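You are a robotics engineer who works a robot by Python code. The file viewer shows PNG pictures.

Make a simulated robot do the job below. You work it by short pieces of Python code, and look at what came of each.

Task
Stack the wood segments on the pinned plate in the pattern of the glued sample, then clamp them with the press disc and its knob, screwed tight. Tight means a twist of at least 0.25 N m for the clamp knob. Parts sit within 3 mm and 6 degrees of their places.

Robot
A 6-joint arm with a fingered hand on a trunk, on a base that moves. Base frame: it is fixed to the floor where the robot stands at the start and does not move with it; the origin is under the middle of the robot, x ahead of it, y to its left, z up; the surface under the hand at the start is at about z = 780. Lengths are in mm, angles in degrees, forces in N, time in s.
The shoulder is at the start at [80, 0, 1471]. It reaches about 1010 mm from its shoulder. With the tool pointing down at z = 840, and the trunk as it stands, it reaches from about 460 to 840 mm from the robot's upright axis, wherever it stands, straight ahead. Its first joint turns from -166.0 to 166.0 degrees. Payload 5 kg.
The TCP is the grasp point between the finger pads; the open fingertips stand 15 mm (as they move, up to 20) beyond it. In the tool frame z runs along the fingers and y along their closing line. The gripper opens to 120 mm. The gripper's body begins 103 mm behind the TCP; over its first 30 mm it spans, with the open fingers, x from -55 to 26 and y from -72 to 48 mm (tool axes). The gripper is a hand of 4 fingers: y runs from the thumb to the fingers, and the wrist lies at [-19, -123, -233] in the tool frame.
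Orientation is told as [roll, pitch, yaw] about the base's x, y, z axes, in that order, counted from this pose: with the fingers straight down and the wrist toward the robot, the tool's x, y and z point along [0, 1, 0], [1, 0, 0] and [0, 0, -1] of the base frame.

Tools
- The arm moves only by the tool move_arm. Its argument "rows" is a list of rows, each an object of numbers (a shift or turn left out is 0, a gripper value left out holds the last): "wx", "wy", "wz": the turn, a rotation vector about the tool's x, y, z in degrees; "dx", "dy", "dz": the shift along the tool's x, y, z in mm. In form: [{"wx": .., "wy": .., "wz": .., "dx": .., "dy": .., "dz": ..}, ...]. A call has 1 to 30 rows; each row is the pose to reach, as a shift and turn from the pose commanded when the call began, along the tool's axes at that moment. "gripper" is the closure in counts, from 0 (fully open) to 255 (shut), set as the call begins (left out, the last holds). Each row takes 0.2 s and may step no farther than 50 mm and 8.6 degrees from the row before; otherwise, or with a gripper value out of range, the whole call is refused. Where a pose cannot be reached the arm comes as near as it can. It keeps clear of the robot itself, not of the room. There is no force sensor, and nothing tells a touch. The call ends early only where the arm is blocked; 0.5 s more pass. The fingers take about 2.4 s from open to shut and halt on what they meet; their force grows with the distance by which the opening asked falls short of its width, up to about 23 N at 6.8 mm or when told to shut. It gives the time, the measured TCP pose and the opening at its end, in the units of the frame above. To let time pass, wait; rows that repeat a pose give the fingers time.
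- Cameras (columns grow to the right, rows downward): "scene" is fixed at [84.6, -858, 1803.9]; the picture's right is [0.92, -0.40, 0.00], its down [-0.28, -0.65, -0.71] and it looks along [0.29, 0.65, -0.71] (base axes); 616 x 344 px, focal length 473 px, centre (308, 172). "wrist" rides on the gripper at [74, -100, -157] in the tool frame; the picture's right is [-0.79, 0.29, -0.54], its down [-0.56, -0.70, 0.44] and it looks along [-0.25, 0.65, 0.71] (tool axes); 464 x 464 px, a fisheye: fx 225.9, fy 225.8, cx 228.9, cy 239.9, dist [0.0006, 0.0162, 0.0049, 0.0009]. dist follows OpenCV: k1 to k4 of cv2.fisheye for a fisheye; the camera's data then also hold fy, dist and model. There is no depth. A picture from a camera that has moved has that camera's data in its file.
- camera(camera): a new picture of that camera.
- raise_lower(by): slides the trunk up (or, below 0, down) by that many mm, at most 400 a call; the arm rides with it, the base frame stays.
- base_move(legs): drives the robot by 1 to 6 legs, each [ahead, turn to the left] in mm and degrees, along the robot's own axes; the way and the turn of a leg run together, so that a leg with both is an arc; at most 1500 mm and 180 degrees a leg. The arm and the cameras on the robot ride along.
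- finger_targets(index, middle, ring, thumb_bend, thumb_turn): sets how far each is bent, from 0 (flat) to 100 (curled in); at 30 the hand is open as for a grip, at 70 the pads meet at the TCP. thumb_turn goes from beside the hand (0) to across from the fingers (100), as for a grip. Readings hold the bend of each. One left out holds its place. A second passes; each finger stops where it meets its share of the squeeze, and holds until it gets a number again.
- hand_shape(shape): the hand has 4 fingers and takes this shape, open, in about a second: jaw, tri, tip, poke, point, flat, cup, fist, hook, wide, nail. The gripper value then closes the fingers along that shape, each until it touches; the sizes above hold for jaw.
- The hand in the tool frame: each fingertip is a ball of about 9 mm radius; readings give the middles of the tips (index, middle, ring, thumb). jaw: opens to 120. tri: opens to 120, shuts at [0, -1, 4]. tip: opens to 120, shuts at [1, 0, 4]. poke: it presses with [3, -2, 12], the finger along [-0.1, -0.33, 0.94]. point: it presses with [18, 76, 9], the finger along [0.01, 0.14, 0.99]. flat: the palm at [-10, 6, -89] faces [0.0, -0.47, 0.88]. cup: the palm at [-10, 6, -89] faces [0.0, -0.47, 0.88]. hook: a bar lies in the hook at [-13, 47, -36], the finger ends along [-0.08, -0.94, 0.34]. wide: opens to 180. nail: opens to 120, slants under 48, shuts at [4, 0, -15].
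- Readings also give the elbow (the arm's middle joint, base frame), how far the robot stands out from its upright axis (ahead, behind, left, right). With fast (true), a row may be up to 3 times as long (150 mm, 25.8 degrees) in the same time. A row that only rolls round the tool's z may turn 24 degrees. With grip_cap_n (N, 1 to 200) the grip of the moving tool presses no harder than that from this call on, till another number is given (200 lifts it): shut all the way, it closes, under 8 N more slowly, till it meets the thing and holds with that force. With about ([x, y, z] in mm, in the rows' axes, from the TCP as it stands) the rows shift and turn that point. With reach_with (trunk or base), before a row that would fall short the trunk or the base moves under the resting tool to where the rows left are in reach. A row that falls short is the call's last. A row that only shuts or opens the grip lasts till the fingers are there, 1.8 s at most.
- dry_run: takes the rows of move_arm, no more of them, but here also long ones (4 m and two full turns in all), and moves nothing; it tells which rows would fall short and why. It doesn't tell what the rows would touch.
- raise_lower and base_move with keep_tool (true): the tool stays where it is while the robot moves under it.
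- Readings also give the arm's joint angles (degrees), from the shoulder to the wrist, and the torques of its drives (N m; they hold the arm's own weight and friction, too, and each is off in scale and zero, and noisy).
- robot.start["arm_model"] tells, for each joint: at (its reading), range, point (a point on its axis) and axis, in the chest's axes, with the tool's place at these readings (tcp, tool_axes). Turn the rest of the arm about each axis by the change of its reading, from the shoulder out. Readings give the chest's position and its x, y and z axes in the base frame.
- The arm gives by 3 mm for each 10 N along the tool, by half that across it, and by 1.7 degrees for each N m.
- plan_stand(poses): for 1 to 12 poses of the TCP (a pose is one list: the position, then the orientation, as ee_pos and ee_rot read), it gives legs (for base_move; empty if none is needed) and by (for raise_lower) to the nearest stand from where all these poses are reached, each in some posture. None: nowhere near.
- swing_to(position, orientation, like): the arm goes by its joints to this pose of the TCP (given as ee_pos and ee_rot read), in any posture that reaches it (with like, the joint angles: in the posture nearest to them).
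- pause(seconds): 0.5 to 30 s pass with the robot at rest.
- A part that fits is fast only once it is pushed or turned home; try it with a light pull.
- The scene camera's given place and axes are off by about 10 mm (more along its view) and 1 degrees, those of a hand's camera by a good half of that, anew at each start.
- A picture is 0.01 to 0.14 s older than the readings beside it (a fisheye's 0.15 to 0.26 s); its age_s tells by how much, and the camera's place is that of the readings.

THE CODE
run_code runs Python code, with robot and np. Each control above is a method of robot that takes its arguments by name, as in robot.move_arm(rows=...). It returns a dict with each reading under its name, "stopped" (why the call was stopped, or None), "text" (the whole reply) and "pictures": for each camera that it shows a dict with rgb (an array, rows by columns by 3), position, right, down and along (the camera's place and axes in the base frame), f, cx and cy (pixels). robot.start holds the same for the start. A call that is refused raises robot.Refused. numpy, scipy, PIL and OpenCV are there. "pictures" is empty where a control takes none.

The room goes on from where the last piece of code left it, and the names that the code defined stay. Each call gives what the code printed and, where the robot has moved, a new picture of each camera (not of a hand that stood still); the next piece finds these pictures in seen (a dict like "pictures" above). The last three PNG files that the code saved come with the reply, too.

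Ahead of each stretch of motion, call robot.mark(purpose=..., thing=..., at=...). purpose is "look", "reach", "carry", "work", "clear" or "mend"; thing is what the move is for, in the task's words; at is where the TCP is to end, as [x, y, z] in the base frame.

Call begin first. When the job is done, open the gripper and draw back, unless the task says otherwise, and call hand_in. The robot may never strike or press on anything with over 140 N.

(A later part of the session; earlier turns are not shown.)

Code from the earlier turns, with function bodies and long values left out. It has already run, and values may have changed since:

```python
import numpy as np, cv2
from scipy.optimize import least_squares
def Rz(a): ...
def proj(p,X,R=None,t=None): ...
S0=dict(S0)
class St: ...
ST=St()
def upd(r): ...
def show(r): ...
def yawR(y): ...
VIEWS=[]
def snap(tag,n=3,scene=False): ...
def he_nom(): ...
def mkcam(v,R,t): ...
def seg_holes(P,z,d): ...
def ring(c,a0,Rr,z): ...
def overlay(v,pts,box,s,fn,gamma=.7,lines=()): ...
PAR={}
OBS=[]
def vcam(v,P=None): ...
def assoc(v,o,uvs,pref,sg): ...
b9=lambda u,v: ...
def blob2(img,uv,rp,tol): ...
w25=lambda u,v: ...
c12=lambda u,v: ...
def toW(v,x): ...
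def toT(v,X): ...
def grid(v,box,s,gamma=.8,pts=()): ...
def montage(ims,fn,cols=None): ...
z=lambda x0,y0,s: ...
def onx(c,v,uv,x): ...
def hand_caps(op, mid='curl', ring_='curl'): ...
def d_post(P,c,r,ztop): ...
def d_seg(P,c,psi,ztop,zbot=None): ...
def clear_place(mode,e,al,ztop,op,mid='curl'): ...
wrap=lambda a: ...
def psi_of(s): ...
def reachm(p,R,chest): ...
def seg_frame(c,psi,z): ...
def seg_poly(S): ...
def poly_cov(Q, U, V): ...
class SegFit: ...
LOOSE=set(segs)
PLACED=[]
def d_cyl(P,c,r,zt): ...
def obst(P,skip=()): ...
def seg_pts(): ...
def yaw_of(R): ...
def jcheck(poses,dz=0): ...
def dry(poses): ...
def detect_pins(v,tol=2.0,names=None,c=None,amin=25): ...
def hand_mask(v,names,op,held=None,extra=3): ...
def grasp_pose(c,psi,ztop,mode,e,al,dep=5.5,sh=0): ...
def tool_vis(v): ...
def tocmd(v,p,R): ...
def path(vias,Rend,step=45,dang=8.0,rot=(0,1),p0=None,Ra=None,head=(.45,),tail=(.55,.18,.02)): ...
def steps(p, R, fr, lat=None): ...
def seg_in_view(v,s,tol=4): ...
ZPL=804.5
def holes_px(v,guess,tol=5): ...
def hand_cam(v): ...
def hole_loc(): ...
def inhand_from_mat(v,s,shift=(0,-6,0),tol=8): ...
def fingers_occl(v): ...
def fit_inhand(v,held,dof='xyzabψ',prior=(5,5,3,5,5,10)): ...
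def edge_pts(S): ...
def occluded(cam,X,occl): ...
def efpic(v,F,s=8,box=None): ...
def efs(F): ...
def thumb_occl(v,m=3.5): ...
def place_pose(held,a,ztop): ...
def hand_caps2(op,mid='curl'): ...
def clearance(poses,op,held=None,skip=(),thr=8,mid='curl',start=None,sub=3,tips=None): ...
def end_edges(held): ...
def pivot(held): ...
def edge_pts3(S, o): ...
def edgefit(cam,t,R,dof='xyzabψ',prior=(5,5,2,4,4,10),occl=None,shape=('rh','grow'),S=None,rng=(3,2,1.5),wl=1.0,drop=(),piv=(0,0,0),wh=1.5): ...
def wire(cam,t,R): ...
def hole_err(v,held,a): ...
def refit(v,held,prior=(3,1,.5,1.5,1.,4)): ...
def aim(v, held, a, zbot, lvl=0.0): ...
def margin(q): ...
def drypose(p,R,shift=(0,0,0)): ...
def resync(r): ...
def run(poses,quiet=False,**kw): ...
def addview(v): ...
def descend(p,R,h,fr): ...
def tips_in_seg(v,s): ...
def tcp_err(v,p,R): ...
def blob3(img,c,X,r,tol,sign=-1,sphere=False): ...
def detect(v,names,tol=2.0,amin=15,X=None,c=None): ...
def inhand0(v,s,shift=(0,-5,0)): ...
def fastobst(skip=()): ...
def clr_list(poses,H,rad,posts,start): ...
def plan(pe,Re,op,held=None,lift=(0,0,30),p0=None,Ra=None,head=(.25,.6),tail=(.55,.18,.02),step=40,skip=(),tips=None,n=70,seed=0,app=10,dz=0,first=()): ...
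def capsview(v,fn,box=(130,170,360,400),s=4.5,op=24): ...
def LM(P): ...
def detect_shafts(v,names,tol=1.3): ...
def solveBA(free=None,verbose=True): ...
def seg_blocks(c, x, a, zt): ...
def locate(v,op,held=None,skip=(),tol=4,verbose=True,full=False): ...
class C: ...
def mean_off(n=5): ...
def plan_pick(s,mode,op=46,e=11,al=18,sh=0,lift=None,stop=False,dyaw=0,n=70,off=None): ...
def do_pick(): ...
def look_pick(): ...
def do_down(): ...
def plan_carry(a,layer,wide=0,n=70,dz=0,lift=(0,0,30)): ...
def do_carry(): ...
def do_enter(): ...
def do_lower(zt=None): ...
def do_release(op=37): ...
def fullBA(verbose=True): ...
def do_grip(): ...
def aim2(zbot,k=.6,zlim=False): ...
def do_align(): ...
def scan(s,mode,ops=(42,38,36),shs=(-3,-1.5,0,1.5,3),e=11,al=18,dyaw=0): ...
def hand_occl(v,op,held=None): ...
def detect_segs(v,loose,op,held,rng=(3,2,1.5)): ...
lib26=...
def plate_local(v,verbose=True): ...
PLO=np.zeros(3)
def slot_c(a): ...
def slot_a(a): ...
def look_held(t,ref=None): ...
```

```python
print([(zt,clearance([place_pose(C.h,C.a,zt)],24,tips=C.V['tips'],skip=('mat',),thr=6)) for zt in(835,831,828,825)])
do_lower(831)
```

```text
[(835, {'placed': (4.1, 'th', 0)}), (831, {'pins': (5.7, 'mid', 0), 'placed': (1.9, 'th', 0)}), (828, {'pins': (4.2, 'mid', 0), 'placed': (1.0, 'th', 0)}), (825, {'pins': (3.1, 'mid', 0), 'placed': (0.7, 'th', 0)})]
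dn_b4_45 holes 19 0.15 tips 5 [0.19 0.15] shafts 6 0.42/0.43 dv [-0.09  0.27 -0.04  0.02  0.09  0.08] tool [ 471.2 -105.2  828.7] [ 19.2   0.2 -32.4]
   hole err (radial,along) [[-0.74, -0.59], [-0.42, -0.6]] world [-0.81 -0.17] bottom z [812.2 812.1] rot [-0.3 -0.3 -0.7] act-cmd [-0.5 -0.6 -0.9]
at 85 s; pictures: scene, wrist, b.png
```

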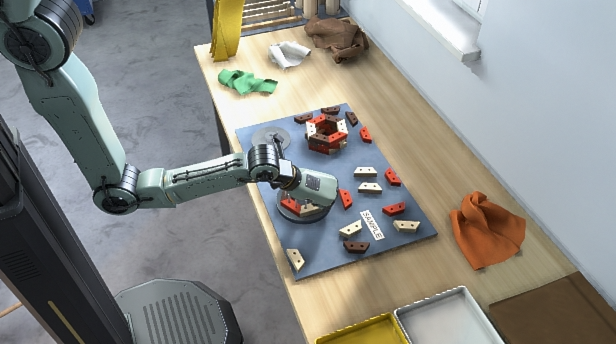

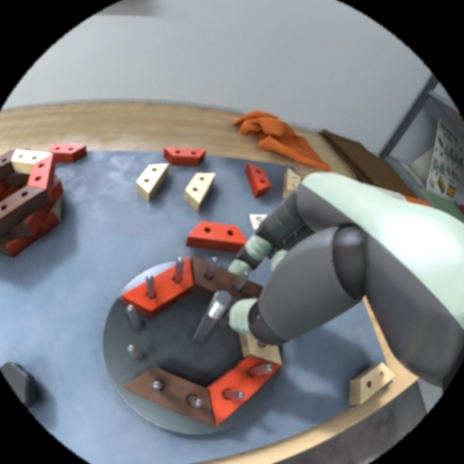

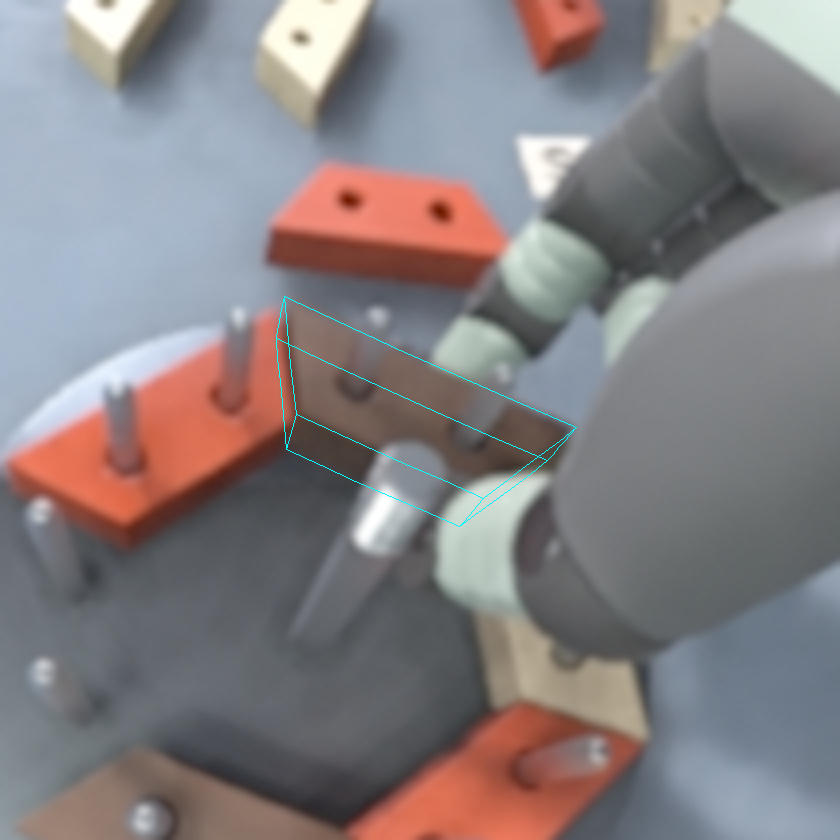

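```python
do_release(38)
scan('c4','F',ops=(42,38),shs=(0,1.5,3),e=11.5); scan('c5','F',ops=(38,),shs=(-3,-1.5,0),e=11.5); scan('c5','F',ops=(38,),shs=(-3,-1.5,0),e=10,dyaw=6);scan('c5','F',ops=(38,),shs=(-3,-1.5,0),e=13,dyaw=-4)
```

```text
t 86.7 pos [471.5, -105.0, 829.2] rot [19.2, 0.1, -32.5] cmd [ 471.6 -104.6  829.6] [ 18.9   0.2 -32.4] open 37.4 stop None
   tips [[-0.1, 28.0, 4.9], [-11.6, -3.8, -58.6], [-32.6, -7.8, -65.8], [-0.5, -28.8, 3.0]] q [19.4, -3.0, 0.0, 108.5, 7.6, -65.3, 18.7] chest z 1397.5
rel_b4_46 holes 18 0.16 tips 5 [0.34 0.16] shafts 7 0.20/0.20 dv [-0.17  0.7  -0.07 -0.02  0.14  0.01] tool [ 471.  -105.1  828.8] [ 19.1   0.2 -32.5]
c4 42 0:c4=7.5 r6=3.5 | 1.5:c4=6.0 r6=4.6 | 3:c4=4.5 r6=5.8
c4 38 0:c4=5.5 r6=4.6 | 1.5:c4=4.0 r6=5.7 | 3:c4=2.5 r6=6.8
c5 38 -3:c5=4.2 b6=-0.5 | -1.5:c5=5.8 b6=-1.3 | 0:c5=5.5 b6=-2.1
c5 38 -3:c5=5.1 b6=0.8 | -1.5:c5=5.9 b6=0.0 | 0:c5=4.4 b6=-0.7
c5 38 -3:c5=3.3 b6=-1.2 | -1.5:c5=4.8 b6=-2.1 | 0:b6=-3.2 c5=6.3
at 87 s; pictures: scene, wrist, c.png
```

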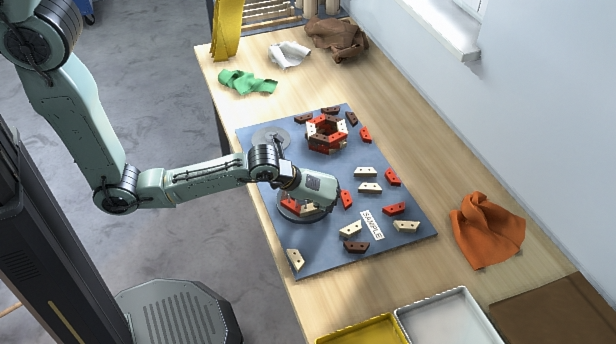

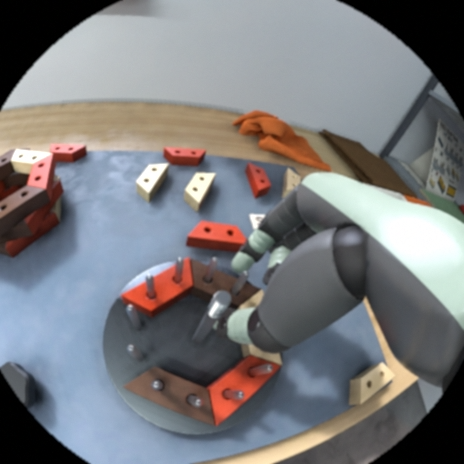

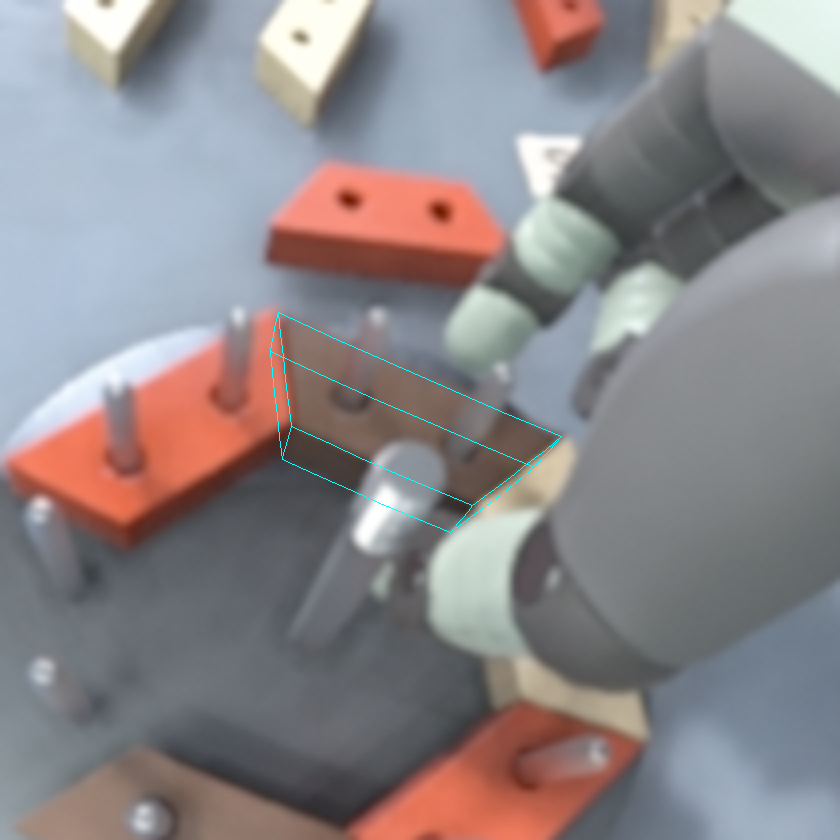

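```python
PLO[:]=0
plan_pick('c4','F',op=38,e=11.5,al=18,sh=.3,stop=True); print([x[0].round().tolist() for x in C.ps]); do_pick()
```

```text
plan rows 18 clear [6.0e+00 7.0e+00 8.0e+00 9.0e+00 1.8e+01 2.6e+01 3.6e+01 5.1e+01 6.6e+01 8.0e+01 1.0e+09 1.0e+09 2.9e+01 2.1e+01 1.9e+01 1.6e+01 1.5e+01 1.5e+01] joints (np.float64(21.1), 0, np.float64(13.1), array([ 10.,  44.,  38., -41., -82., 121.]))
   at grasp {'c4': (5.2, 'th', 2), 'r6': (4.8, 'th', 2)} rows 18 (np.float64(21.1), 0, np.float64(13.1), array([ 10.,  44.,  38., -41., -82., 121.])) every row is in reach
[[470.0, -106.0, 835.0], [470.0, -107.0, 849.0], [470.0, -107.0, 871.0], [473.0, -112.0, 890.0], [485.0, -129.0, 893.0], [498.0, -145.0, 895.0], [512.0, -161.0, 895.0], [527.0, -175.0, 892.0], [543.0, -188.0, 885.0], [558.0, -200.0, 877.0], [573.0, -212.0, 868.0], [588.0, -223.0, 858.0], [603.0, -235.0, 849.0], [618.0, -247.0, 841.0], [626.0, -254.0, 836.0], [633.0, -260.0, 833.0], [635.0, -262.0, 832.0], [635.0, -262.0, 832.0]]
t 90.6 pos [635.6, -262.4, 830.8] rot [17.9, 0.0, -119.1] cmd [ 635.1 -261.7  831.5] [  17.8    0.  -119.2] open 37.7 stop None
   tips [[-0.1, 28.0, 4.9], [-11.2, -5.4, -56.3], [-33.7, -9.2, -66.2], [-0.5, -28.8, 3.0]] q [9.8, 44.9, 0.0, 36.3, -41.0, -81.4, 121.8] chest z 1397.5
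at_c4_47 holes 6 0.14 tips 1 [ 0.43 -0.68] shafts 2 -0.53/0.53 dv [ 0.86 -0.3  -1.18  0.02  0.23 -0.09] tool [ 635.3 -264.4  828.3] [  17.7   -0.  -119.3]
   {} [[-30.7, 10.8, 15.3], [26.1, 11.6, 17.0]] tcp err (x,y,up) [ 1.2  1.7 21.6] rot [ 0.1  0.2 -0.2]
at 91 s; pictures: scene, wrist
```

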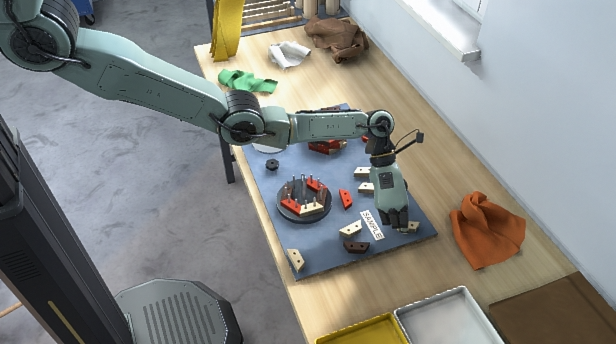

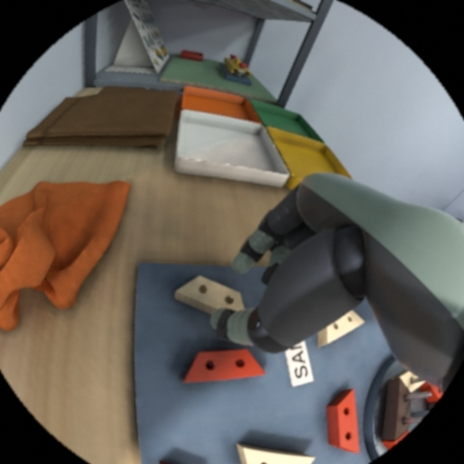

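```python
def do_down(k=.8,kz=.6):
    pc,Rc=tocmd(C.V,C.p,C.R); pc=C.pc+(pc-C.pc)*[k,k,kz]; run(steps(pc,Rc,[3,5,5,4.5,3,1.3,.15],lat=1)); look_pick()
do_down()
```

```text
t 92.3 pos [636.6, -258.9, 808.6] rot [18.0, 0.0, -118.6] cmd [ 634.9 -260.1  809. ] [  18.1    0.1 -119. ] open 37.7 stop None
   tips [[-0.1, 28.0, 4.9], [-11.2, -5.4, -56.3], [-33.7, -9.2, -66.2], [-0.5, -28.8, 3.0]] q [9.7, 47.0, 0.0, 28.4, -41.8, -76.8, 125.4] chest z 1395.3
at_c4_48 holes 4 0.08 tips 0  shafts 0 0.00/0.00 dv [ 1.36 -1.31 -0.61 -0.05 -0.02  0.11] tool [ 637.  -261.6  807. ] [  18.     0.1 -118.6]
   {} [[-27.4, 10.3, -6.1], [29.4, 11.7, -4.3]] tcp err (x,y,up) [ 1.4 -1.6  0.2] rot [ 0.1 -0.1  0.5]
at 92 s; pictures: scene, wrist
```

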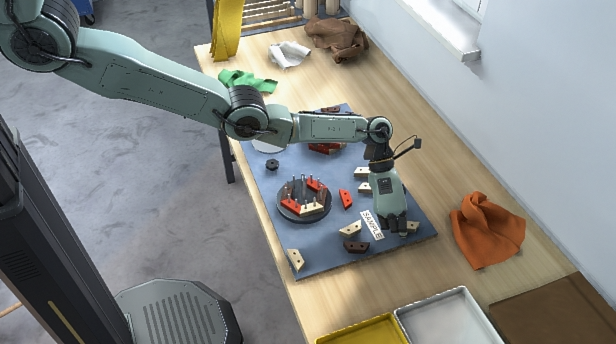

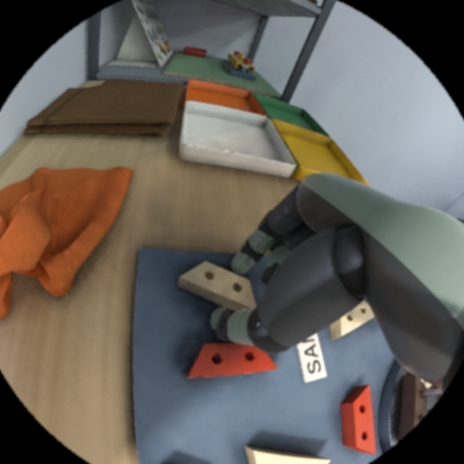

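```python
def do_grip():
    s=C.s; t0=ST.r['time_s']; r=run([(ST.cp,ST.cR)],gripper=255,grip_cap_n=14)
    if r['time_s']-t0<1.25: r=robot.pause(seconds=0.5); upd(r); show(r)
    C.V=snap('grip_%s_%d'%(s,len(VIEWS))); locate(C.V,24,skip=(s,))
    # the arm stands still while gripping: keep the height found with the segment itself as a landmark
    va=VIEWS[-2]; dz=tool_vis(va)[0][2]-tool_vis(C.V)[0][2]; PAR['v_'+C.V['tag']][2]+=.6*dz; print('   dz',round(dz,2))
    C.held,F=inhand0(C.V,s,(0,-2,0)); C.im=efpic(C.V,F,6); C.im.save('a.png')
do_grip(); plan_carry(86,1,wide=1.5,n=120); print([x[0].round().tolist() for x in C.ps])
```

```text
t 94.0 pos [636.6, -259.0, 808.4] rot [18.0, 0.1, -118.6] cmd [ 634.9 -260.1  809. ] [  18.1    0.1 -119. ] open 18.9 stop None
   tips [[2.4, 16.1, 5.3], [-11.0, -3.4, -64.6], [-32.9, -8.3, -71.7], [0.7, -22.4, 2.6]] q [9.7, 47.1, 0.0, 28.3, -41.8, -76.8, 125.5] chest z 1395.3
grip_c4_49 holes 2 0.04 tips 0  shafts 0 0.00/0.00 dv [ 0.96 -1.82 -0.46 -0.04 -0.03  0.  ] tool [ 636.7 -262.2  806.9] [  18.     0.1 -118.7]
   dz 0.09
   hole dist 25.39 turn 0.8 in hand [12.2 -1.7  2.5] 
    planar d [-0.16 -0.35  0.    0.    0.   -1.02] ex {'rh': 0.1, 'grow': 0.13} res {0: 0.13, 1: -0.01, 2: -0.28, 3: 0.15, 4: -0.11, 5: 0.08, 6: 0.22} rms 0.19 n 122 
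    free d [ 0.04 -0.06  0.25 -0.09  1.6   0.17] ex {'rh': 0.08, 'grow': 0.02} res {0: 0.31, 1: -0.11, 2: -0.23, 3: 0.03, 4: -0.17, 5: 0.08, 6: -0.03} rms 0.14 n 122
   plan rows 15 clear [11. 22. 31. 43. 91. 73. 48. 41. 32. 23. 16.  6.  6.  6.  7.] joints (np.float64(4.0), 10, np.float64(12.6), array([ -17.,    2.,  113.,  -43., -108.,  101.]))
   every row is in reach
   down [(870, {'rod': (2.6, 'ix', 0)}), (846, {'rod': (2.6, 'ix', 0), 'pins': (2.2, 'ring', 0)}), (822.5, {'plate': (3.6, 'ix', 0), 'rod': (2.6, 'ix', 0), 'pins': (-10.3, 'mid', 0), 'placed': (4.6, 'ix', 0)})]
[[635.0, -260.0, 819.0], [634.0, -259.0, 843.0], [619.0, -234.0, 862.0], [600.0, -205.0, 873.0], [580.0, -176.0, 884.0], [559.0, -149.0, 895.0], [538.0, -121.0, 905.0], [515.0, -94.0, 914.0], [492.0, -67.0, 922.0], [467.0, -42.0, 928.0], [440.0, -24.0, 919.0], [432.0, -20.0, 899.0], [428.0, -19.0, 887.0], [427.0, -19.0, 883.0], [427.0, -19.0, 882.0]]
at 94 s; pictures: scene, wrist, a.png
```

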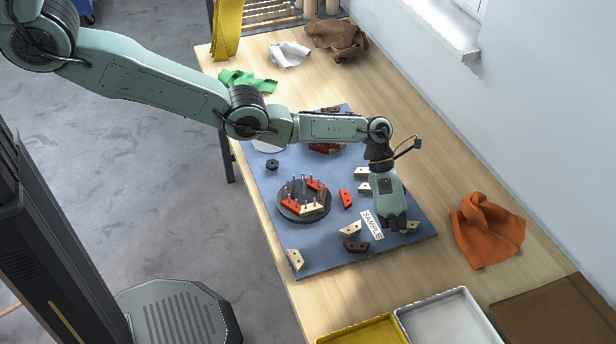

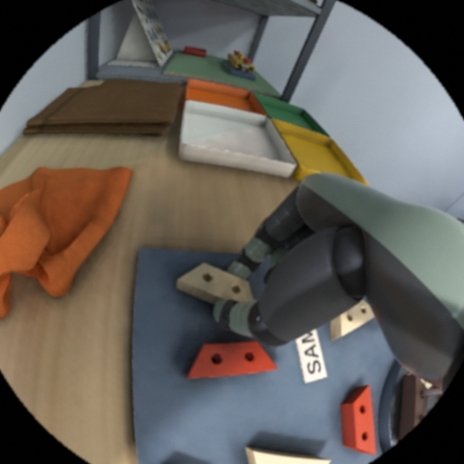

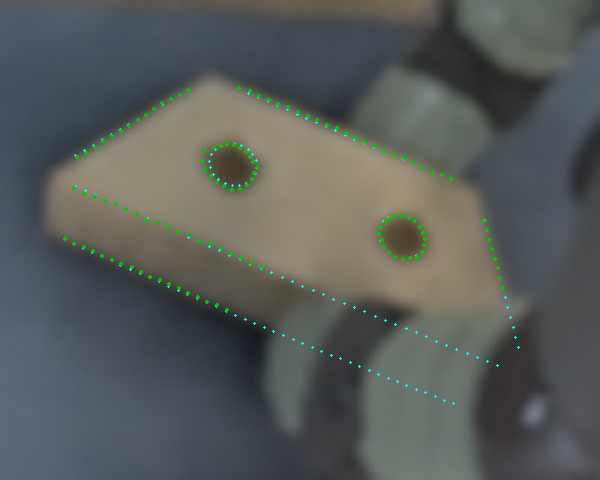

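```python
def plan_carry(a,layer,wide=0,n=90,dz=0,lift=(0,0,30),tail=(.55,.3,.12,.02),seed=0):
    LOOSE.discard(C.s); C.a=slot_a(a); C.layer=layer; C.zt=ZPL+18*layer
    pp,Rp=place_pose(C.held,C.a,882); d,Q=mean_off(8); pp=pp+d-wide*yawR(yaw_of(Rp))[:,0]
    C.ps=plan(pp,Rp@Q,24,C.held,tips=C.V['tips'],tail=tail,n=n,dz=dz,lift=lift,seed=seed); print('  ',dry(C.ps)[:200].split('\n')[0])
    print('   down',[(zt,clearance([place_pose(C.held,C.a,zt)],24,tips=C.V['tips'],skip=('mat',),thr=5)) for zt in sorted({870,max(C.zt,846),C.zt})[::-1]])
plan_carry(86,1,wide=3,n=120,tail=(.6,.4,.27,.12,.02)); do_carry(); do_align(); efpic(C.V,C.F,6).save('a.png')
```

```text
plan rows 15 clear [11. 22. 29. 40. 82. 60. 35. 29. 26. 20. 16.  8.  7.  6.  7.] joints (np.float64(3.8), 10, np.float64(15.3), array([ -17.,    2.,  113.,  -43., -108.,  100.]))
   every row is in reach
   down [(870, {'rod': (2.6, 'ix', 0)}), (846, {'rod': (2.6, 'ix', 0), 'pins': (2.2, 'ring', 0)}), (822.5, {'plate': (3.6, 'ix', 0), 'rod': (2.6, 'ix', 0), 'pins': (-10.3, 'mid', 0), 'placed': (4.6, 'ix', 0)})]
t 97.6 pos [428.0, -22.2, 881.5] rot [17.7, 0.1, -93.4] cmd [426.2 -20.  882. ] [ 17.9   0.1 -93.7] open 18.9 stop None
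   tips [[2.4, 16.1, 5.3], [-11.2, -1.8, -69.2], [-32.9, -5.4, -76.2], [0.7, -22.4, 2.6]] q [-16.4, 2.1, 0.0, 112.6, -42.6, -107.1, 100.0] chest z 1395.3
pp_c4_50 holes 13 0.11 tips 1 [0.52 0.21] shafts 6 0.33/0.33 dv [ 1.8   0.81  0.9  -0.09 -0.1  -0.06] tool [428.  -21.  882.1] [ 17.9   0.2 -93.6]
   plate local [-0.1  -0.01 -0.06] 7
    d [ 0.12 -0.29 -0.    1.12  1.57  0.89] ex {'rh': 0.2, 'grow': 0.26} res {0: 0.02, 1: -0.18, 2: -0.24, 3: 0.07, 4: 0.13, 5: -0.11, 6: 0.05} rms 0.13 n 123
   hole err (radial,along) [[0.36, 1.72], [-0.09, 1.71]] world [-1.7   0.26] bottom z [864.9 865.5] rot [1.3 1.5 1. ] act-cmd [ 1.8 -1.   0.1]
   corr [ 1.7 -0.  -5.2]
pp2_c4_51 holes 13 0.18 tips 1 [ 0.17 -0.26] shafts 8 0.13/0.18 dv [1.24 0.27 1.01 0.01 0.12 0.08] tool [427.8 -20.3 877.2] [ 17.7   0.2 -94.5]
   plate local [-0.12  0.21 -0.03] 9
    d [ 0.1  -0.27 -0.    1.04  1.33  0.92] ex {'rh': 0.22, 'grow': 0.25} res {0: 0.07, 1: -0.18, 2: -0.25, 3: 0.04, 4: 0.18, 5: -0.12, 6: 0.03} rms 0.13 n 123
   hole err (radial,along) [[0.54, 1.9], [0.53, 1.9]] world [-1.85  0.67] bottom z [860.  860.6] rot [1.3 1.2 0. ] act-cmd [-0.1 -0.2  0.3]
at 98 s; pictures: scene, wrist, a.png
```

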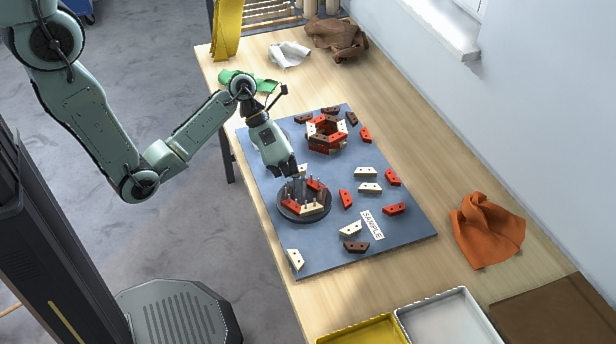

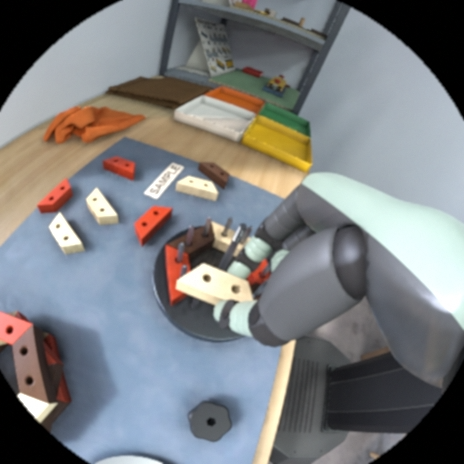

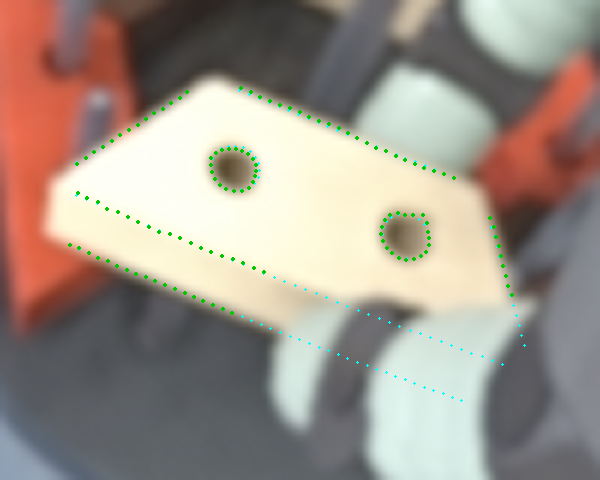

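```python
def do_enter(k=.7):
    pc,Rc=aim2(847,k); print('   corr',(pc-ST.cp).round(1)); run(steps(pc,Rc,[.6,1.6,2.5,3,3,1.5,.1],lat=1),quiet=True); look_held('in',C.h)
    efpic(C.V,C.F,6).save('b.png')
do_enter()
```

```text
corr [  1.3  -0.4 -13.3]
in_c4_52 holes 13 0.16 tips 3 [ 0.19 -0.24] shafts 5 0.35/0.35 dv [0.36 0.63 0.48 0.15 0.01 0.04] tool [429.7 -21.5 863.1] [ 17.8   0.3 -94.5]
   plate local [-0.13  0.26 -0.1 ] 8
    d [-0.51 -0.3   0.12  0.02 -0.29 -0.46] ex {'rh': 0.11, 'grow': 0.15} res {0: 0.09, 1: -0.38, 2: -0.28, 3: 0.15, 4: -0.08, 5: 0.08, 6: -0.06} rms 0.18 n 125
   hole err (radial,along) [[-1.16, -0.34], [-1.03, -0.35]] world [ 0.26 -1.12] bottom z [846.1 846.7] rot [ 1.3  0.8 -0.3] act-cmd [ 0.5 -1.  -0.4]
at 100 s; pictures: scene, wrist, b.png
```

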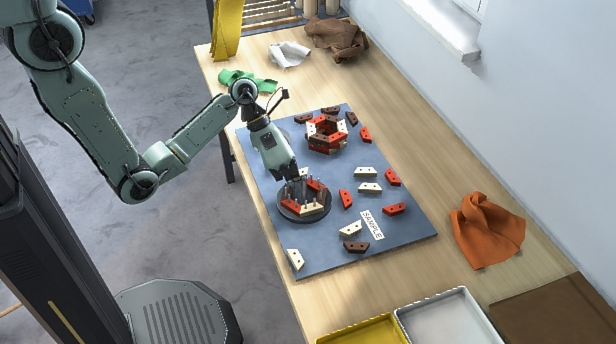

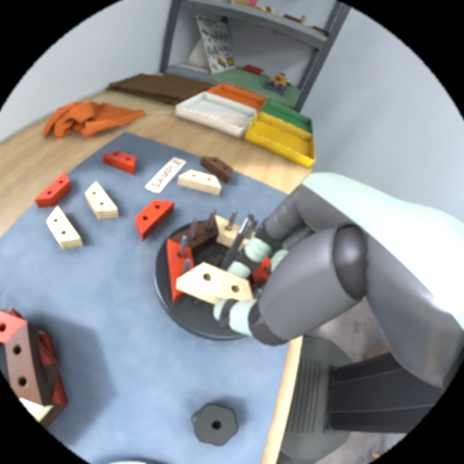

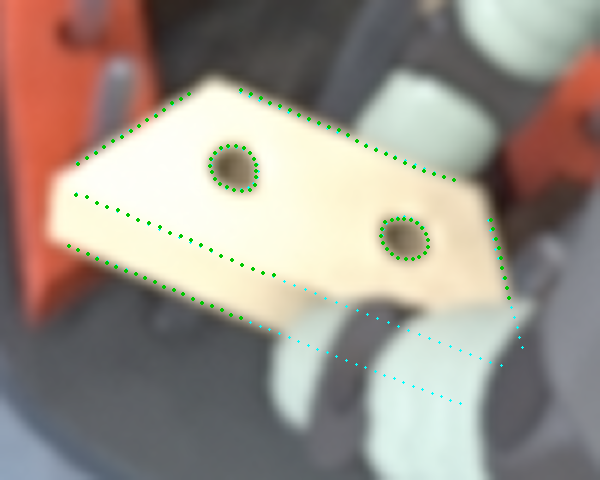

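```python
def do_lower(zt=None,out=.4,k=.5):
    zt=C.zt+1 if zt is None else zt; pc,Rc=aim(C.V,C.h,C.a,zt-18); pc+=out*Rz(C.a)[:,0]; pc[:2]=ST.cp[:2]+k*(pc-ST.cp)[:2]; L=ST.cp[2]-pc[2]
    fr=[4]+[(L-11.5)/np.ceil((L-11.5)/8)]*int(np.ceil((L-11.5)/8))+[5,2.3,.2] if L>13 else [1,1,.5,.05]
    run(steps(pc,ST.cR,fr,lat=2),quiet=True); C.V=snap('dn_%s_%d'%(C.s,len(VIEWS))); locate(C.V,24,C.h); hole_err(C.V,C.h,C.a)
    overlay(C.V,[],(120,180,330,390),4,'b.png',lines=wire(hand_cam(C.V),*C.h))
do_lower(846); do_release(38)
```

```text
dn_c4_53 holes 13 0.18 tips 2 [ 0.45 -0.14] shafts 5 0.36/0.36 dv [ 1.72  2.17  1.37  0.18 -0.01 -0.03] tool [429.8 -21.2 846. ] [ 17.8   0.3 -94.6]
   hole err (radial,along) [[-0.89, -0.4], [-0.72, -0.41]] world [ 0.34 -0.83] bottom z [829.  829.6] rot [ 1.3  0.9 -0.4] act-cmd [ 0.7 -1.5  0.9]
t 103.0 pos [430.6, -20.8, 846.0] rot [17.9, 0.1, -94.6] cmd [429.1 -19.7 845.1] [ 17.9   0.1 -94.8] open 39.4 stop None
   tips [[1.3, 28.7, 4.9], [-12.1, -4.6, -56.6], [-33.2, -7.8, -66.4], [-0.1, -30.9, 4.8]] q [-16.4, 1.5, 0.0, 106.9, -41.7, -103.1, 105.1] chest z 1396.2
rel_c4_54 holes 13 0.20 tips 4 [0.45 0.02] shafts 9 0.31/0.31 dv [1.57 0.3  0.34 0.15 0.01 0.1 ] tool [430.7 -21.5 844.7] [ 17.8   0.3 -94.5]
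at 103 s; pictures: scene, wrist, b.png, c.png
```

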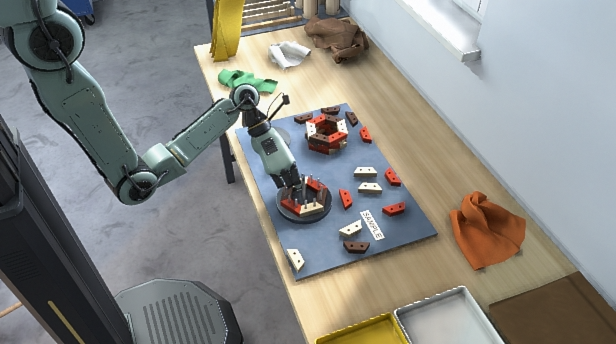

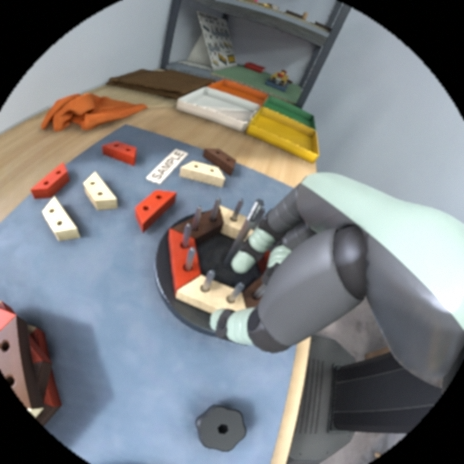

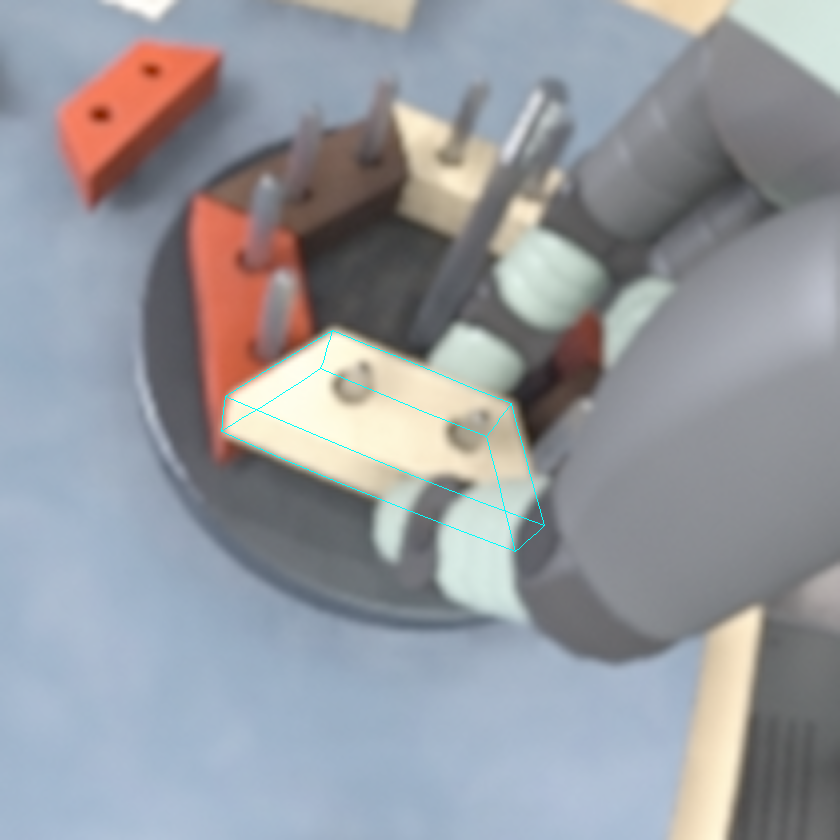

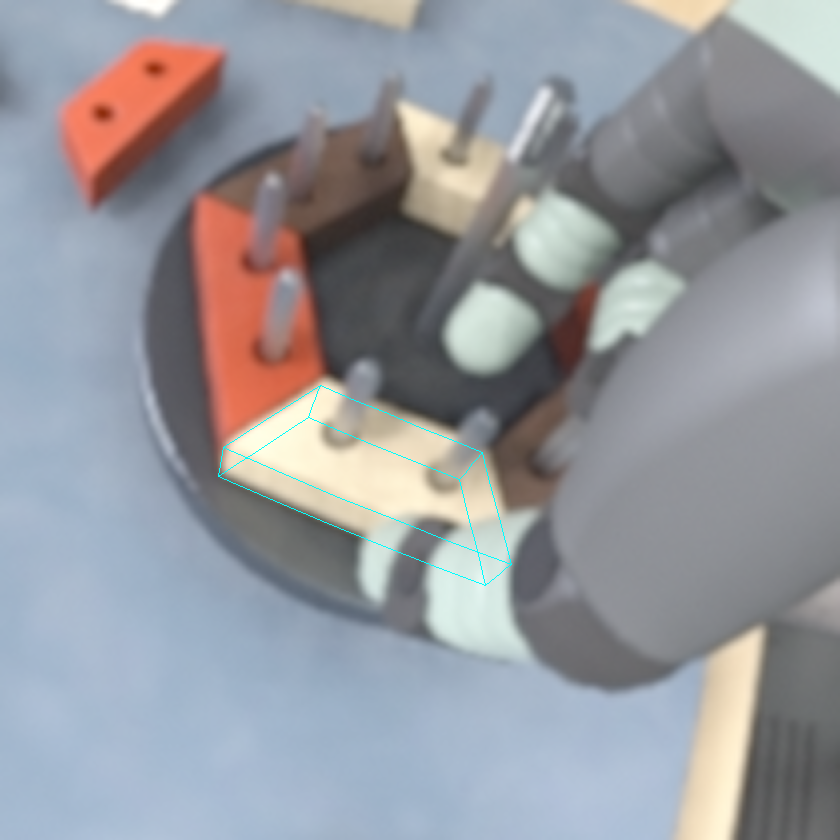

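```python
PLO[:]=0; fullBA(False); print(PAR['pl'].round(2),PAR['g'].round(2))
for v in [v for v in VIEWS if v['tag'][:3] in('rel','at_') and 'state' in v][-12:]:
    c=vcam(v); out=''
    for a,zt,s in v['state'][1]:
        t,R=seg_frame(slot_c(a),a,823); 
        if np.linalg.norm(t-c['position'])>260: continue
        try: F=edgefit(c,t,R,'xyzψ',prior=(.6,.6,3,1,1,1.5),occl=hand_occl(v,40),drop=(4,5),shape=())
        except Exception as e: continue
        if F['n']>25 and F['rms']<.35: out+=' %s z%.1f'%(s,F['t'][2])
    print(v['tag'],out)
scan('c2','T',ops=(42,38),shs=(0,1.5),e=10); scan('c1','T',ops=(42,38),shs=(-1.5,0),e=10)
```

```text
[438.39 -67.57  10.72 856.99 808.27 901.11] [808.52 844.55  25.37]
at_b5_22  r2 z825.2
rel_b5_29  r3 z823.7 r2 z826.1 b5 z826.6
at_c3_30  r3 z823.4
at_c3_31  r3 z823.5
at_c3_32  r3 z823.7
rel_c3_38  r3 z824.7 b5 z828.1 c3 z826.1
at_b4_39 
at_b4_40 
rel_b4_46  r3 z821.6 r2 z826.9 b5 z826.2 b4 z824.1
at_c4_47 
at_c4_48 
rel_c4_54  r3 z824.9 b5 z825.3 b4 z825.8 c4 z825.4
c2 42 0:c2=7.6 c1=6.9 | 1.5:c2=6.1 c1=8.2
c2 38 0:c2=5.6 c1=8.1 | 1.5:c2=4.1
c1 42 -1.5:c1=7.7 c2=4.8 | 0:c1=7.5 c2=3.6
c1 38 -1.5:c1=5.8 c2=5.7 | 0:c1=5.6 c2=4.6
at 103 s; pictures: none, as the robot has not moved
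```

```python
ZPL=806.5; ZPIN=858.7; PLACED[:]=[(a,ZPL+18,s) for a,zt,s in PLACED]
def do_align():
    pc,Rc=aim2(861.3,zlim=True); print('   corr',(pc-ST.cp).round(1)); run(steps(pc,Rc,[2,1.5,.1],lat=2),quiet=True); look_held('pp2')
def do_enter(k=.7):
    pc,Rc=aim2(848,k); print('   corr',(pc-ST.cp).round(1)); run(steps(pc,Rc,[.6,1.6,2.5,3,3,1.5,.1],lat=1),quiet=True); look_held('in',C.h)
    efpic(C.V,C.F,6).save('b.png')
def plan_carry(a,layer,wide=0,n=90,dz=0,lift=(0,0,30),tail=(.55,.3,.12,.02),seed=0):
    LOOSE.discard(C.s); C.a=slot_a(a); C.layer=layer; C.zt=ZPL+18*layer
    pp,Rp=place_pose(C.held,C.a,884); d,Q=mean_off(8); pp=pp+d-wide*yawR(yaw_of(Rp))[:,0]
    C.ps=plan(pp,Rp@Q,24,C.held,tips=C.V['tips'],tail=tail,n=n,dz=dz,lift=lift,seed=seed); print('  ',dry(C.ps)[:200].split('\n')[0])
    print('   down',[(zt,clearance([place_pose(C.held,C.a,zt)],24,tips=C.V['tips'],skip=('mat',),thr=5)) for zt in sorted({872,max(C.zt,848),C.zt})[::-1]])
np.set_printoptions(suppress=True,linewidth=200,formatter={'float':lambda x:'%g'%round(min(x,9999),2)})
plan_pick('c2','T',op=42,e=10,al=18,sh=.3,off=mean_off(12)); print([x[0].round().tolist() for x in C.ps]); do_pick()
```

```text
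plan rows 11 clear [3 5 5 4 18 29 29 29 30 20 16] joints (np.float64(3.9), 3, np.float64(13.4), array([-5, 38, 50, -40, -96, 129]))
   at grasp {'c2': (7.2, 'th', 2), 'c1': (7.2, 'th', 2), 'r5': (10.8, 'ring', 2)} rows 18 (np.float64(3.9), 3, np.float64(13.4), array([-5, 39, 43, -39, -93, 133])) every row is in reach
[[427.0, -20.0, 851.0], [426.0, -19.0, 865.0], [425.0, -19.0, 887.0], [441.0, -8.0, 904.0], [476.0, 1.0, 911.0], [509.0, -15.0, 899.0], [537.0, -36.0, 884.0], [564.0, -58.0, 867.0], [591.0, -80.0, 849.0], [608.0, -92.0, 838.0], [616.0, -98.0, 832.0], [616.0, -98.0, 826.0], [616.0, -98.0, 820.0], [616.0, -98.0, 815.0], [616.0, -98.0, 811.0], [616.0, -98.0, 809.0], [616.0, -98.0, 808.0], [616.0, -98.0, 808.0]]
t 107.0 pos [616.1, -97.6, 807.3] rot [17.9, 0.0, -119.8] cmd [616.3 -98.4 807.8] [18 -0 -119.9] open 41.1 stop None
   tips [[0.0, 30.6, 5.0], [-12.3, -4.7, -56.4], [-32.8, -8.3, -65.3], [0.2, -31.3, 4.1]] q [-5.0, 39.1, 0.0, 43.6, -39.4, -92.5, 132.4] chest z 1396.3
at_c2_55 holes 9 0.27 tips 0  shafts 0 0.00/0.00 dv [0.4 0.5 0.69 -0.06 -0.17 0.16] tool [615.9 -99.4 807.5] [18 0.1 -119.6]
   {} [[31.8, -11.1, -5.9], [-30.1, -11.3, -4.8]] tcp err (x,y,up) [-0.9 0.2 0.5] rot [0.1 -0 0.1]
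at 107 s; pictures: scene, wrist
```

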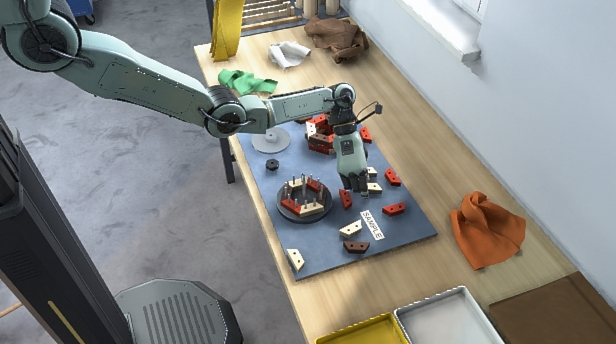

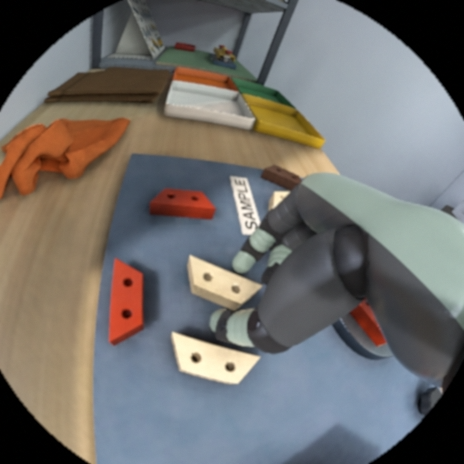

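```python
do_grip()
sc_=PAR['samp'][:2]; a0=PAR['samp'][2]-15; ztop=PAR['g'][1]
SS=[(L,wrap(a0+60*k+(30 if L==2 else 0))) for L in(1,2,3) for k in range(6)]
def sblock(o,x):
    d=x-o; P=x-np.outer(np.arange(2,130,1.5),d/np.linalg.norm(d))
    for L,a in SS:
        zt=ztop-18*(3-L); m=(P[:,2]<zt)&(P[:,2]>zt-18)
        if m.any() and d_seg(P[m],sc_+47.9*Rz(a)[:2,0],a,9999).min()<=0: return True
    return False
for L,a in sorted(SS):
    cols=[]
    for v in [S0]+[v for v in VIEWS if v['tag'][:3] in('way','pre','pp_','at_') and 'v_'+v['tag'] in PAR][:22]:
        c=vcam(v); o=np.array(c['position'])
        for rr,sg in((60.8,1),(35.2,-1)):
            for u in(-12,0,12):
                x=np.r_[sc_+rr*Rz(a)[:2,0]+u*Rz(a)[:2,1],ztop-18*(3-L)-9]; d=(o-x)/np.linalg.norm(o-x)
                if sg*d@Rz(a)[:,0]<.4 or sblock(o,x) or sblock(o,x+[0,0,4]) or sblock(o,x-[0,0,4]): continue
                uv=proj(c,x)
                if v is not S0 and (uv.min()<5 or uv.max()>458 or np.hypot(*(uv-232))>255 or occluded(c,x[None],hand_occl(v,44))[0]): continue
                cols.append(v['rgb'][int(round(uv[1])),int(round(uv[0]))])
    cols=np.array(cols); m=np.median(cols,0); gr=cols[:,1]/cols[:,0]
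    print('layer',L,'at %4.0f'%a,'n',len(cols),m.round(),'g/r %.2f'%np.median(gr))
plan_carry(-64,2); print([x[0].round().tolist() for x in C.ps])
```

```text
t 108.9 pos [616.2, -97.4, 806.9] rot [17.9, 0.0, -119.8] cmd [616.3 -98.4 807.8] [18 -0 -119.9] open 18.3 stop None
   tips [[2.3, 15.9, 5.2], [-11.5, -4.4, -62.9], [-33.8, -8.3, -71.7], [1.5, -21.6, 3.5]] q [-5.0, 39.2, 0.0, 43.6, -39.3, -92.5, 132.4] chest z 1396.2
grip_c2_56 holes 6 0.21 tips 0  shafts 0 0.00/0.00 dv [0.51 0.56 0.64 0.01 -0.06 0.19] tool [616.1 -99.2 807] [17.8 0.2 -119.6]
   dz 0.53
   hole dist 26.27 turn -1.2 in hand [12.8 -2.7 2.8] 
    planar d [0.88 -0.1 0 0 0 0.58] ex {'rh': 0.18, 'grow': 0.27} res {0: -0.16, 2: 0.46, 4: 0.02, 5: -0.15, 8: 0.6} rms 0.37 n 98 
    free d [0.08 -0 0.09 0.03 -3.6 0.2] ex {'rh': 0.17, 'grow': 0.04} res {0: -0.15, 2: 0.86, 4: 0.03, 5: -0.06, 8: -0.02} rms 0.23 n 96
layer 1 at -139 n 26 [57 22 18] g/r 0.39
layer 1 at  -79 n 9 [72 67 57] g/r 0.91
layer 1 at  -19 n 14 [42 30 24] g/r 0.73
layer 1 at   41 n 29 [58 17 10] g/r 0.31
layer 1 at  101 n 7 [75 50 37] g/r 0.68
layer 1 at  161 n 5 [52 42 37] g/r 0.81
layer 2 at -169 n 22 [46 35 31] g/r 0.80
layer 2 at -109 n 23 [68 26 20] g/r 0.38
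layer 2 at  -49 n 6 [169 154 121] g/r 0.91
layer 2 at   11 n 35 [45 30 24] g/r 0.70
layer 2 at   71 n 37 [69 23 13] g/r 0.33
layer 2 at  131 n 1 [93 71 56] g/r 0.76
layer 3 at -139 n 43 [43 32 30] g/r 0.77
layer 3 at  -79 n 15 [85 34 26] g/r 0.40
layer 3 at  -19 n 28 [199 179 141] g/r 0.91
layer 3 at   41 n 45 [43 29 23] g/r 0.67
layer 3 at  101 n 25 [82 32 24] g/r 0.38
layer 3 at  161 n 12 [221 214 179] g/r 0.96
   plan rows 12 clear [14 23 33 44 56 40 30 21 13 8 7 7] joints (np.float64(18.7), 2, np.float64(14.7), array([8, -4, 119, -21, -81, 59]))
   every row is in reach
   down [(872, {}), (848, {}), (842.5, {'placed': (3.9, 'ix', 0)})]
[[616.0, -98.0, 817.0], [616.0, -98.0, 835.0], [604.0, -101.0, 860.0], [580.0, -106.0, 876.0], [554.0, -110.0, 888.0], [527.0, -115.0, 895.0], [499.0, -120.0, 901.0], [470.0, -123.0, 905.0], [456.0, -121.0, 898.0], [450.0, -119.0, 888.0], [448.0, -117.0, 884.0], [448.0, -117.0, 883.0]]
at 109 s; pictures: scene, wrist, a.png
```

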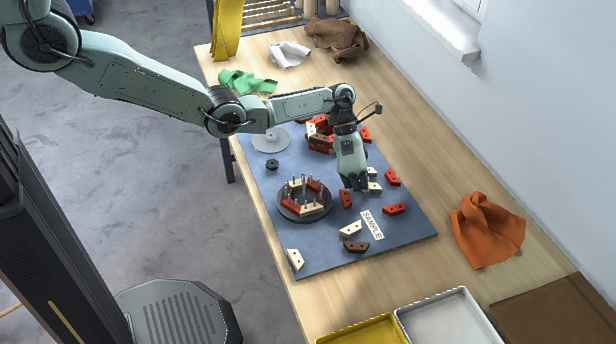

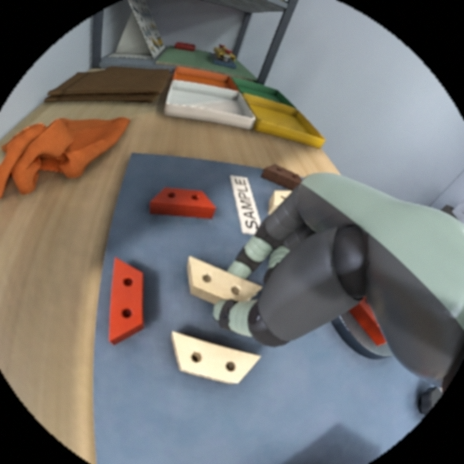

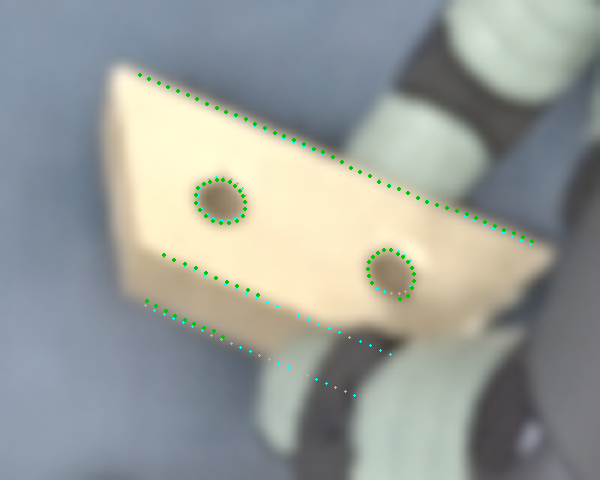

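```python
do_carry(); do_align(); efpic(C.V,C.F,6).save('a.png')
```

```text
t 111.8 pos [450.2, -117.0, 882.2] rot [17.8, -0.1, -63.7] cmd [447.9 -117.3 883] [17.9 0.1 -63.8] open 18.3 stop None
   tips [[0.8, 17.3, 4.7], [-10.8, -3.6, -70.2], [-33.1, -4.9, -77.8], [1.5, -21.6, 3.5]] q [8.0, -3.8, 0.0, 119.2, -21.3, -80.5, 58.6] chest z 1396.6
pp_c2_57 holes 9 0.21 tips 5 [0.01 -0.13] shafts 7 0.12/0.13 dv [0.06 1.04 0.33 -0.05 -0.14 0.15] tool [449.2 -118.5 881.8] [18 -0.1 -63.6]
   plate local [-0.02 -0.01 -0.02] 12
    d [0.99 0.87 0.07 0.4 0.13 -0.1] ex {'rh': -0.06, 'grow': 0.03} res {0: -0.07, 2: 0.11, 4: 0.04, 5: -0.06, 8: -0.09} rms 0.11 n 102
   hole err (radial,along) [[1.36, 1.65], [1.45, 1.65]] world [2.1 -0.55] bottom z [865.1 865.4] rot [0.6 -0.2 -0.2] act-cmd [1.2 -1.2 -1.2]
   corr [-2.1 0.5 -4]
pp2_c2_58 holes 9 0.21 tips 5 [-0.14 -0.15] shafts 3 0.50/0.50 dv [1.17 0.19 -0.51 0 0.02 -0.41] tool [446 -118.1 877.9] [17.9 0.1 -63.7]
   plate local [-0.17 0.04 -0.06] 8
    d [0.74 0.79 0.08 0.56 0.32 0.04] ex {'rh': 0.02, 'grow': 0.07} res {0: -0.06, 2: 0.08, 4: -0.04, 5: 0.01, 8: -0.17} rms 0.11 n 101
   hole err (radial,along) [[-0.65, -1.0], [-0.61, -1.0]] world [-1.18 0.13] bottom z [861.2 861.5] rot [0.7 0.2 -0.1] act-cmd [0.1 -1.3 -1.1]
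at 113 s; pictures: scene, wrist, a.png
```

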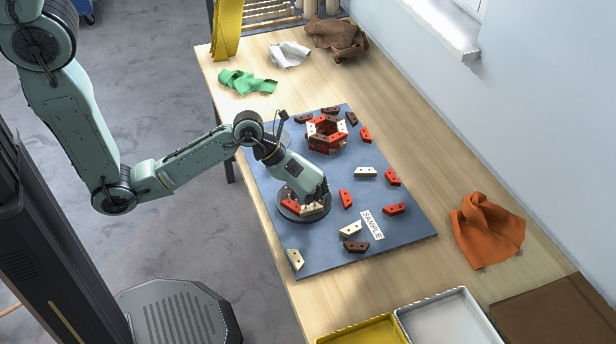

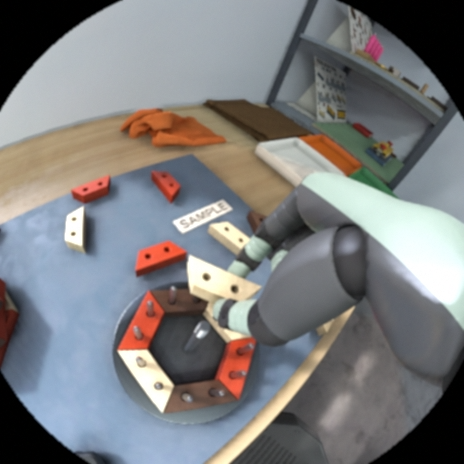

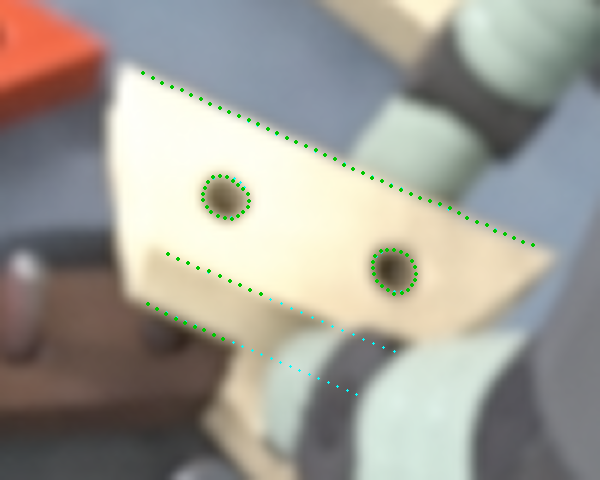

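```python
def finish(zt=None,op=40,k=.65,out=.3):
    do_enter(k); d=C.F['d']
    if np.abs(d[:3]).max()>1.3 or np.abs(d[3:]).max()>2.2 or C.zb>851.5 or np.abs(C.e).max()>2.0: print('CHECK: held'); return
    do_lower(zt,out=out); do_release(op)
finish(844.5)
```

```text
corr [0.8 -0.2 -13.4]
in_c2_59 holes 10 0.21 tips 5 [0.14 -0.05] shafts 4 0.54/0.54 dv [-0.51 1.39 1.39 -0.11 -0 0.05] tool [446.6 -118.9 864.7] [18 0 -63.2]
   plate local [-0.08 0.04 -0.09] 9
    d [0.21 0.29 0.05 2.36 0.24 -0.98] ex {'rh': 0.02, 'grow': 0.06} res {0: -0.1, 2: 0.16, 4: -0.33, 5: 0.05, 8: -0.14} rms 0.15 n 97
   hole err (radial,along) [[0.52, -0.06], [0.76, -0.09]] world [0.21 -0.61] bottom z [848 849.3] rot [3.1 0.4 -0.5] act-cmd [-0.1 -2 -1]
CHECK: held
at 114 s; pictures: scene, wrist, b.png
```

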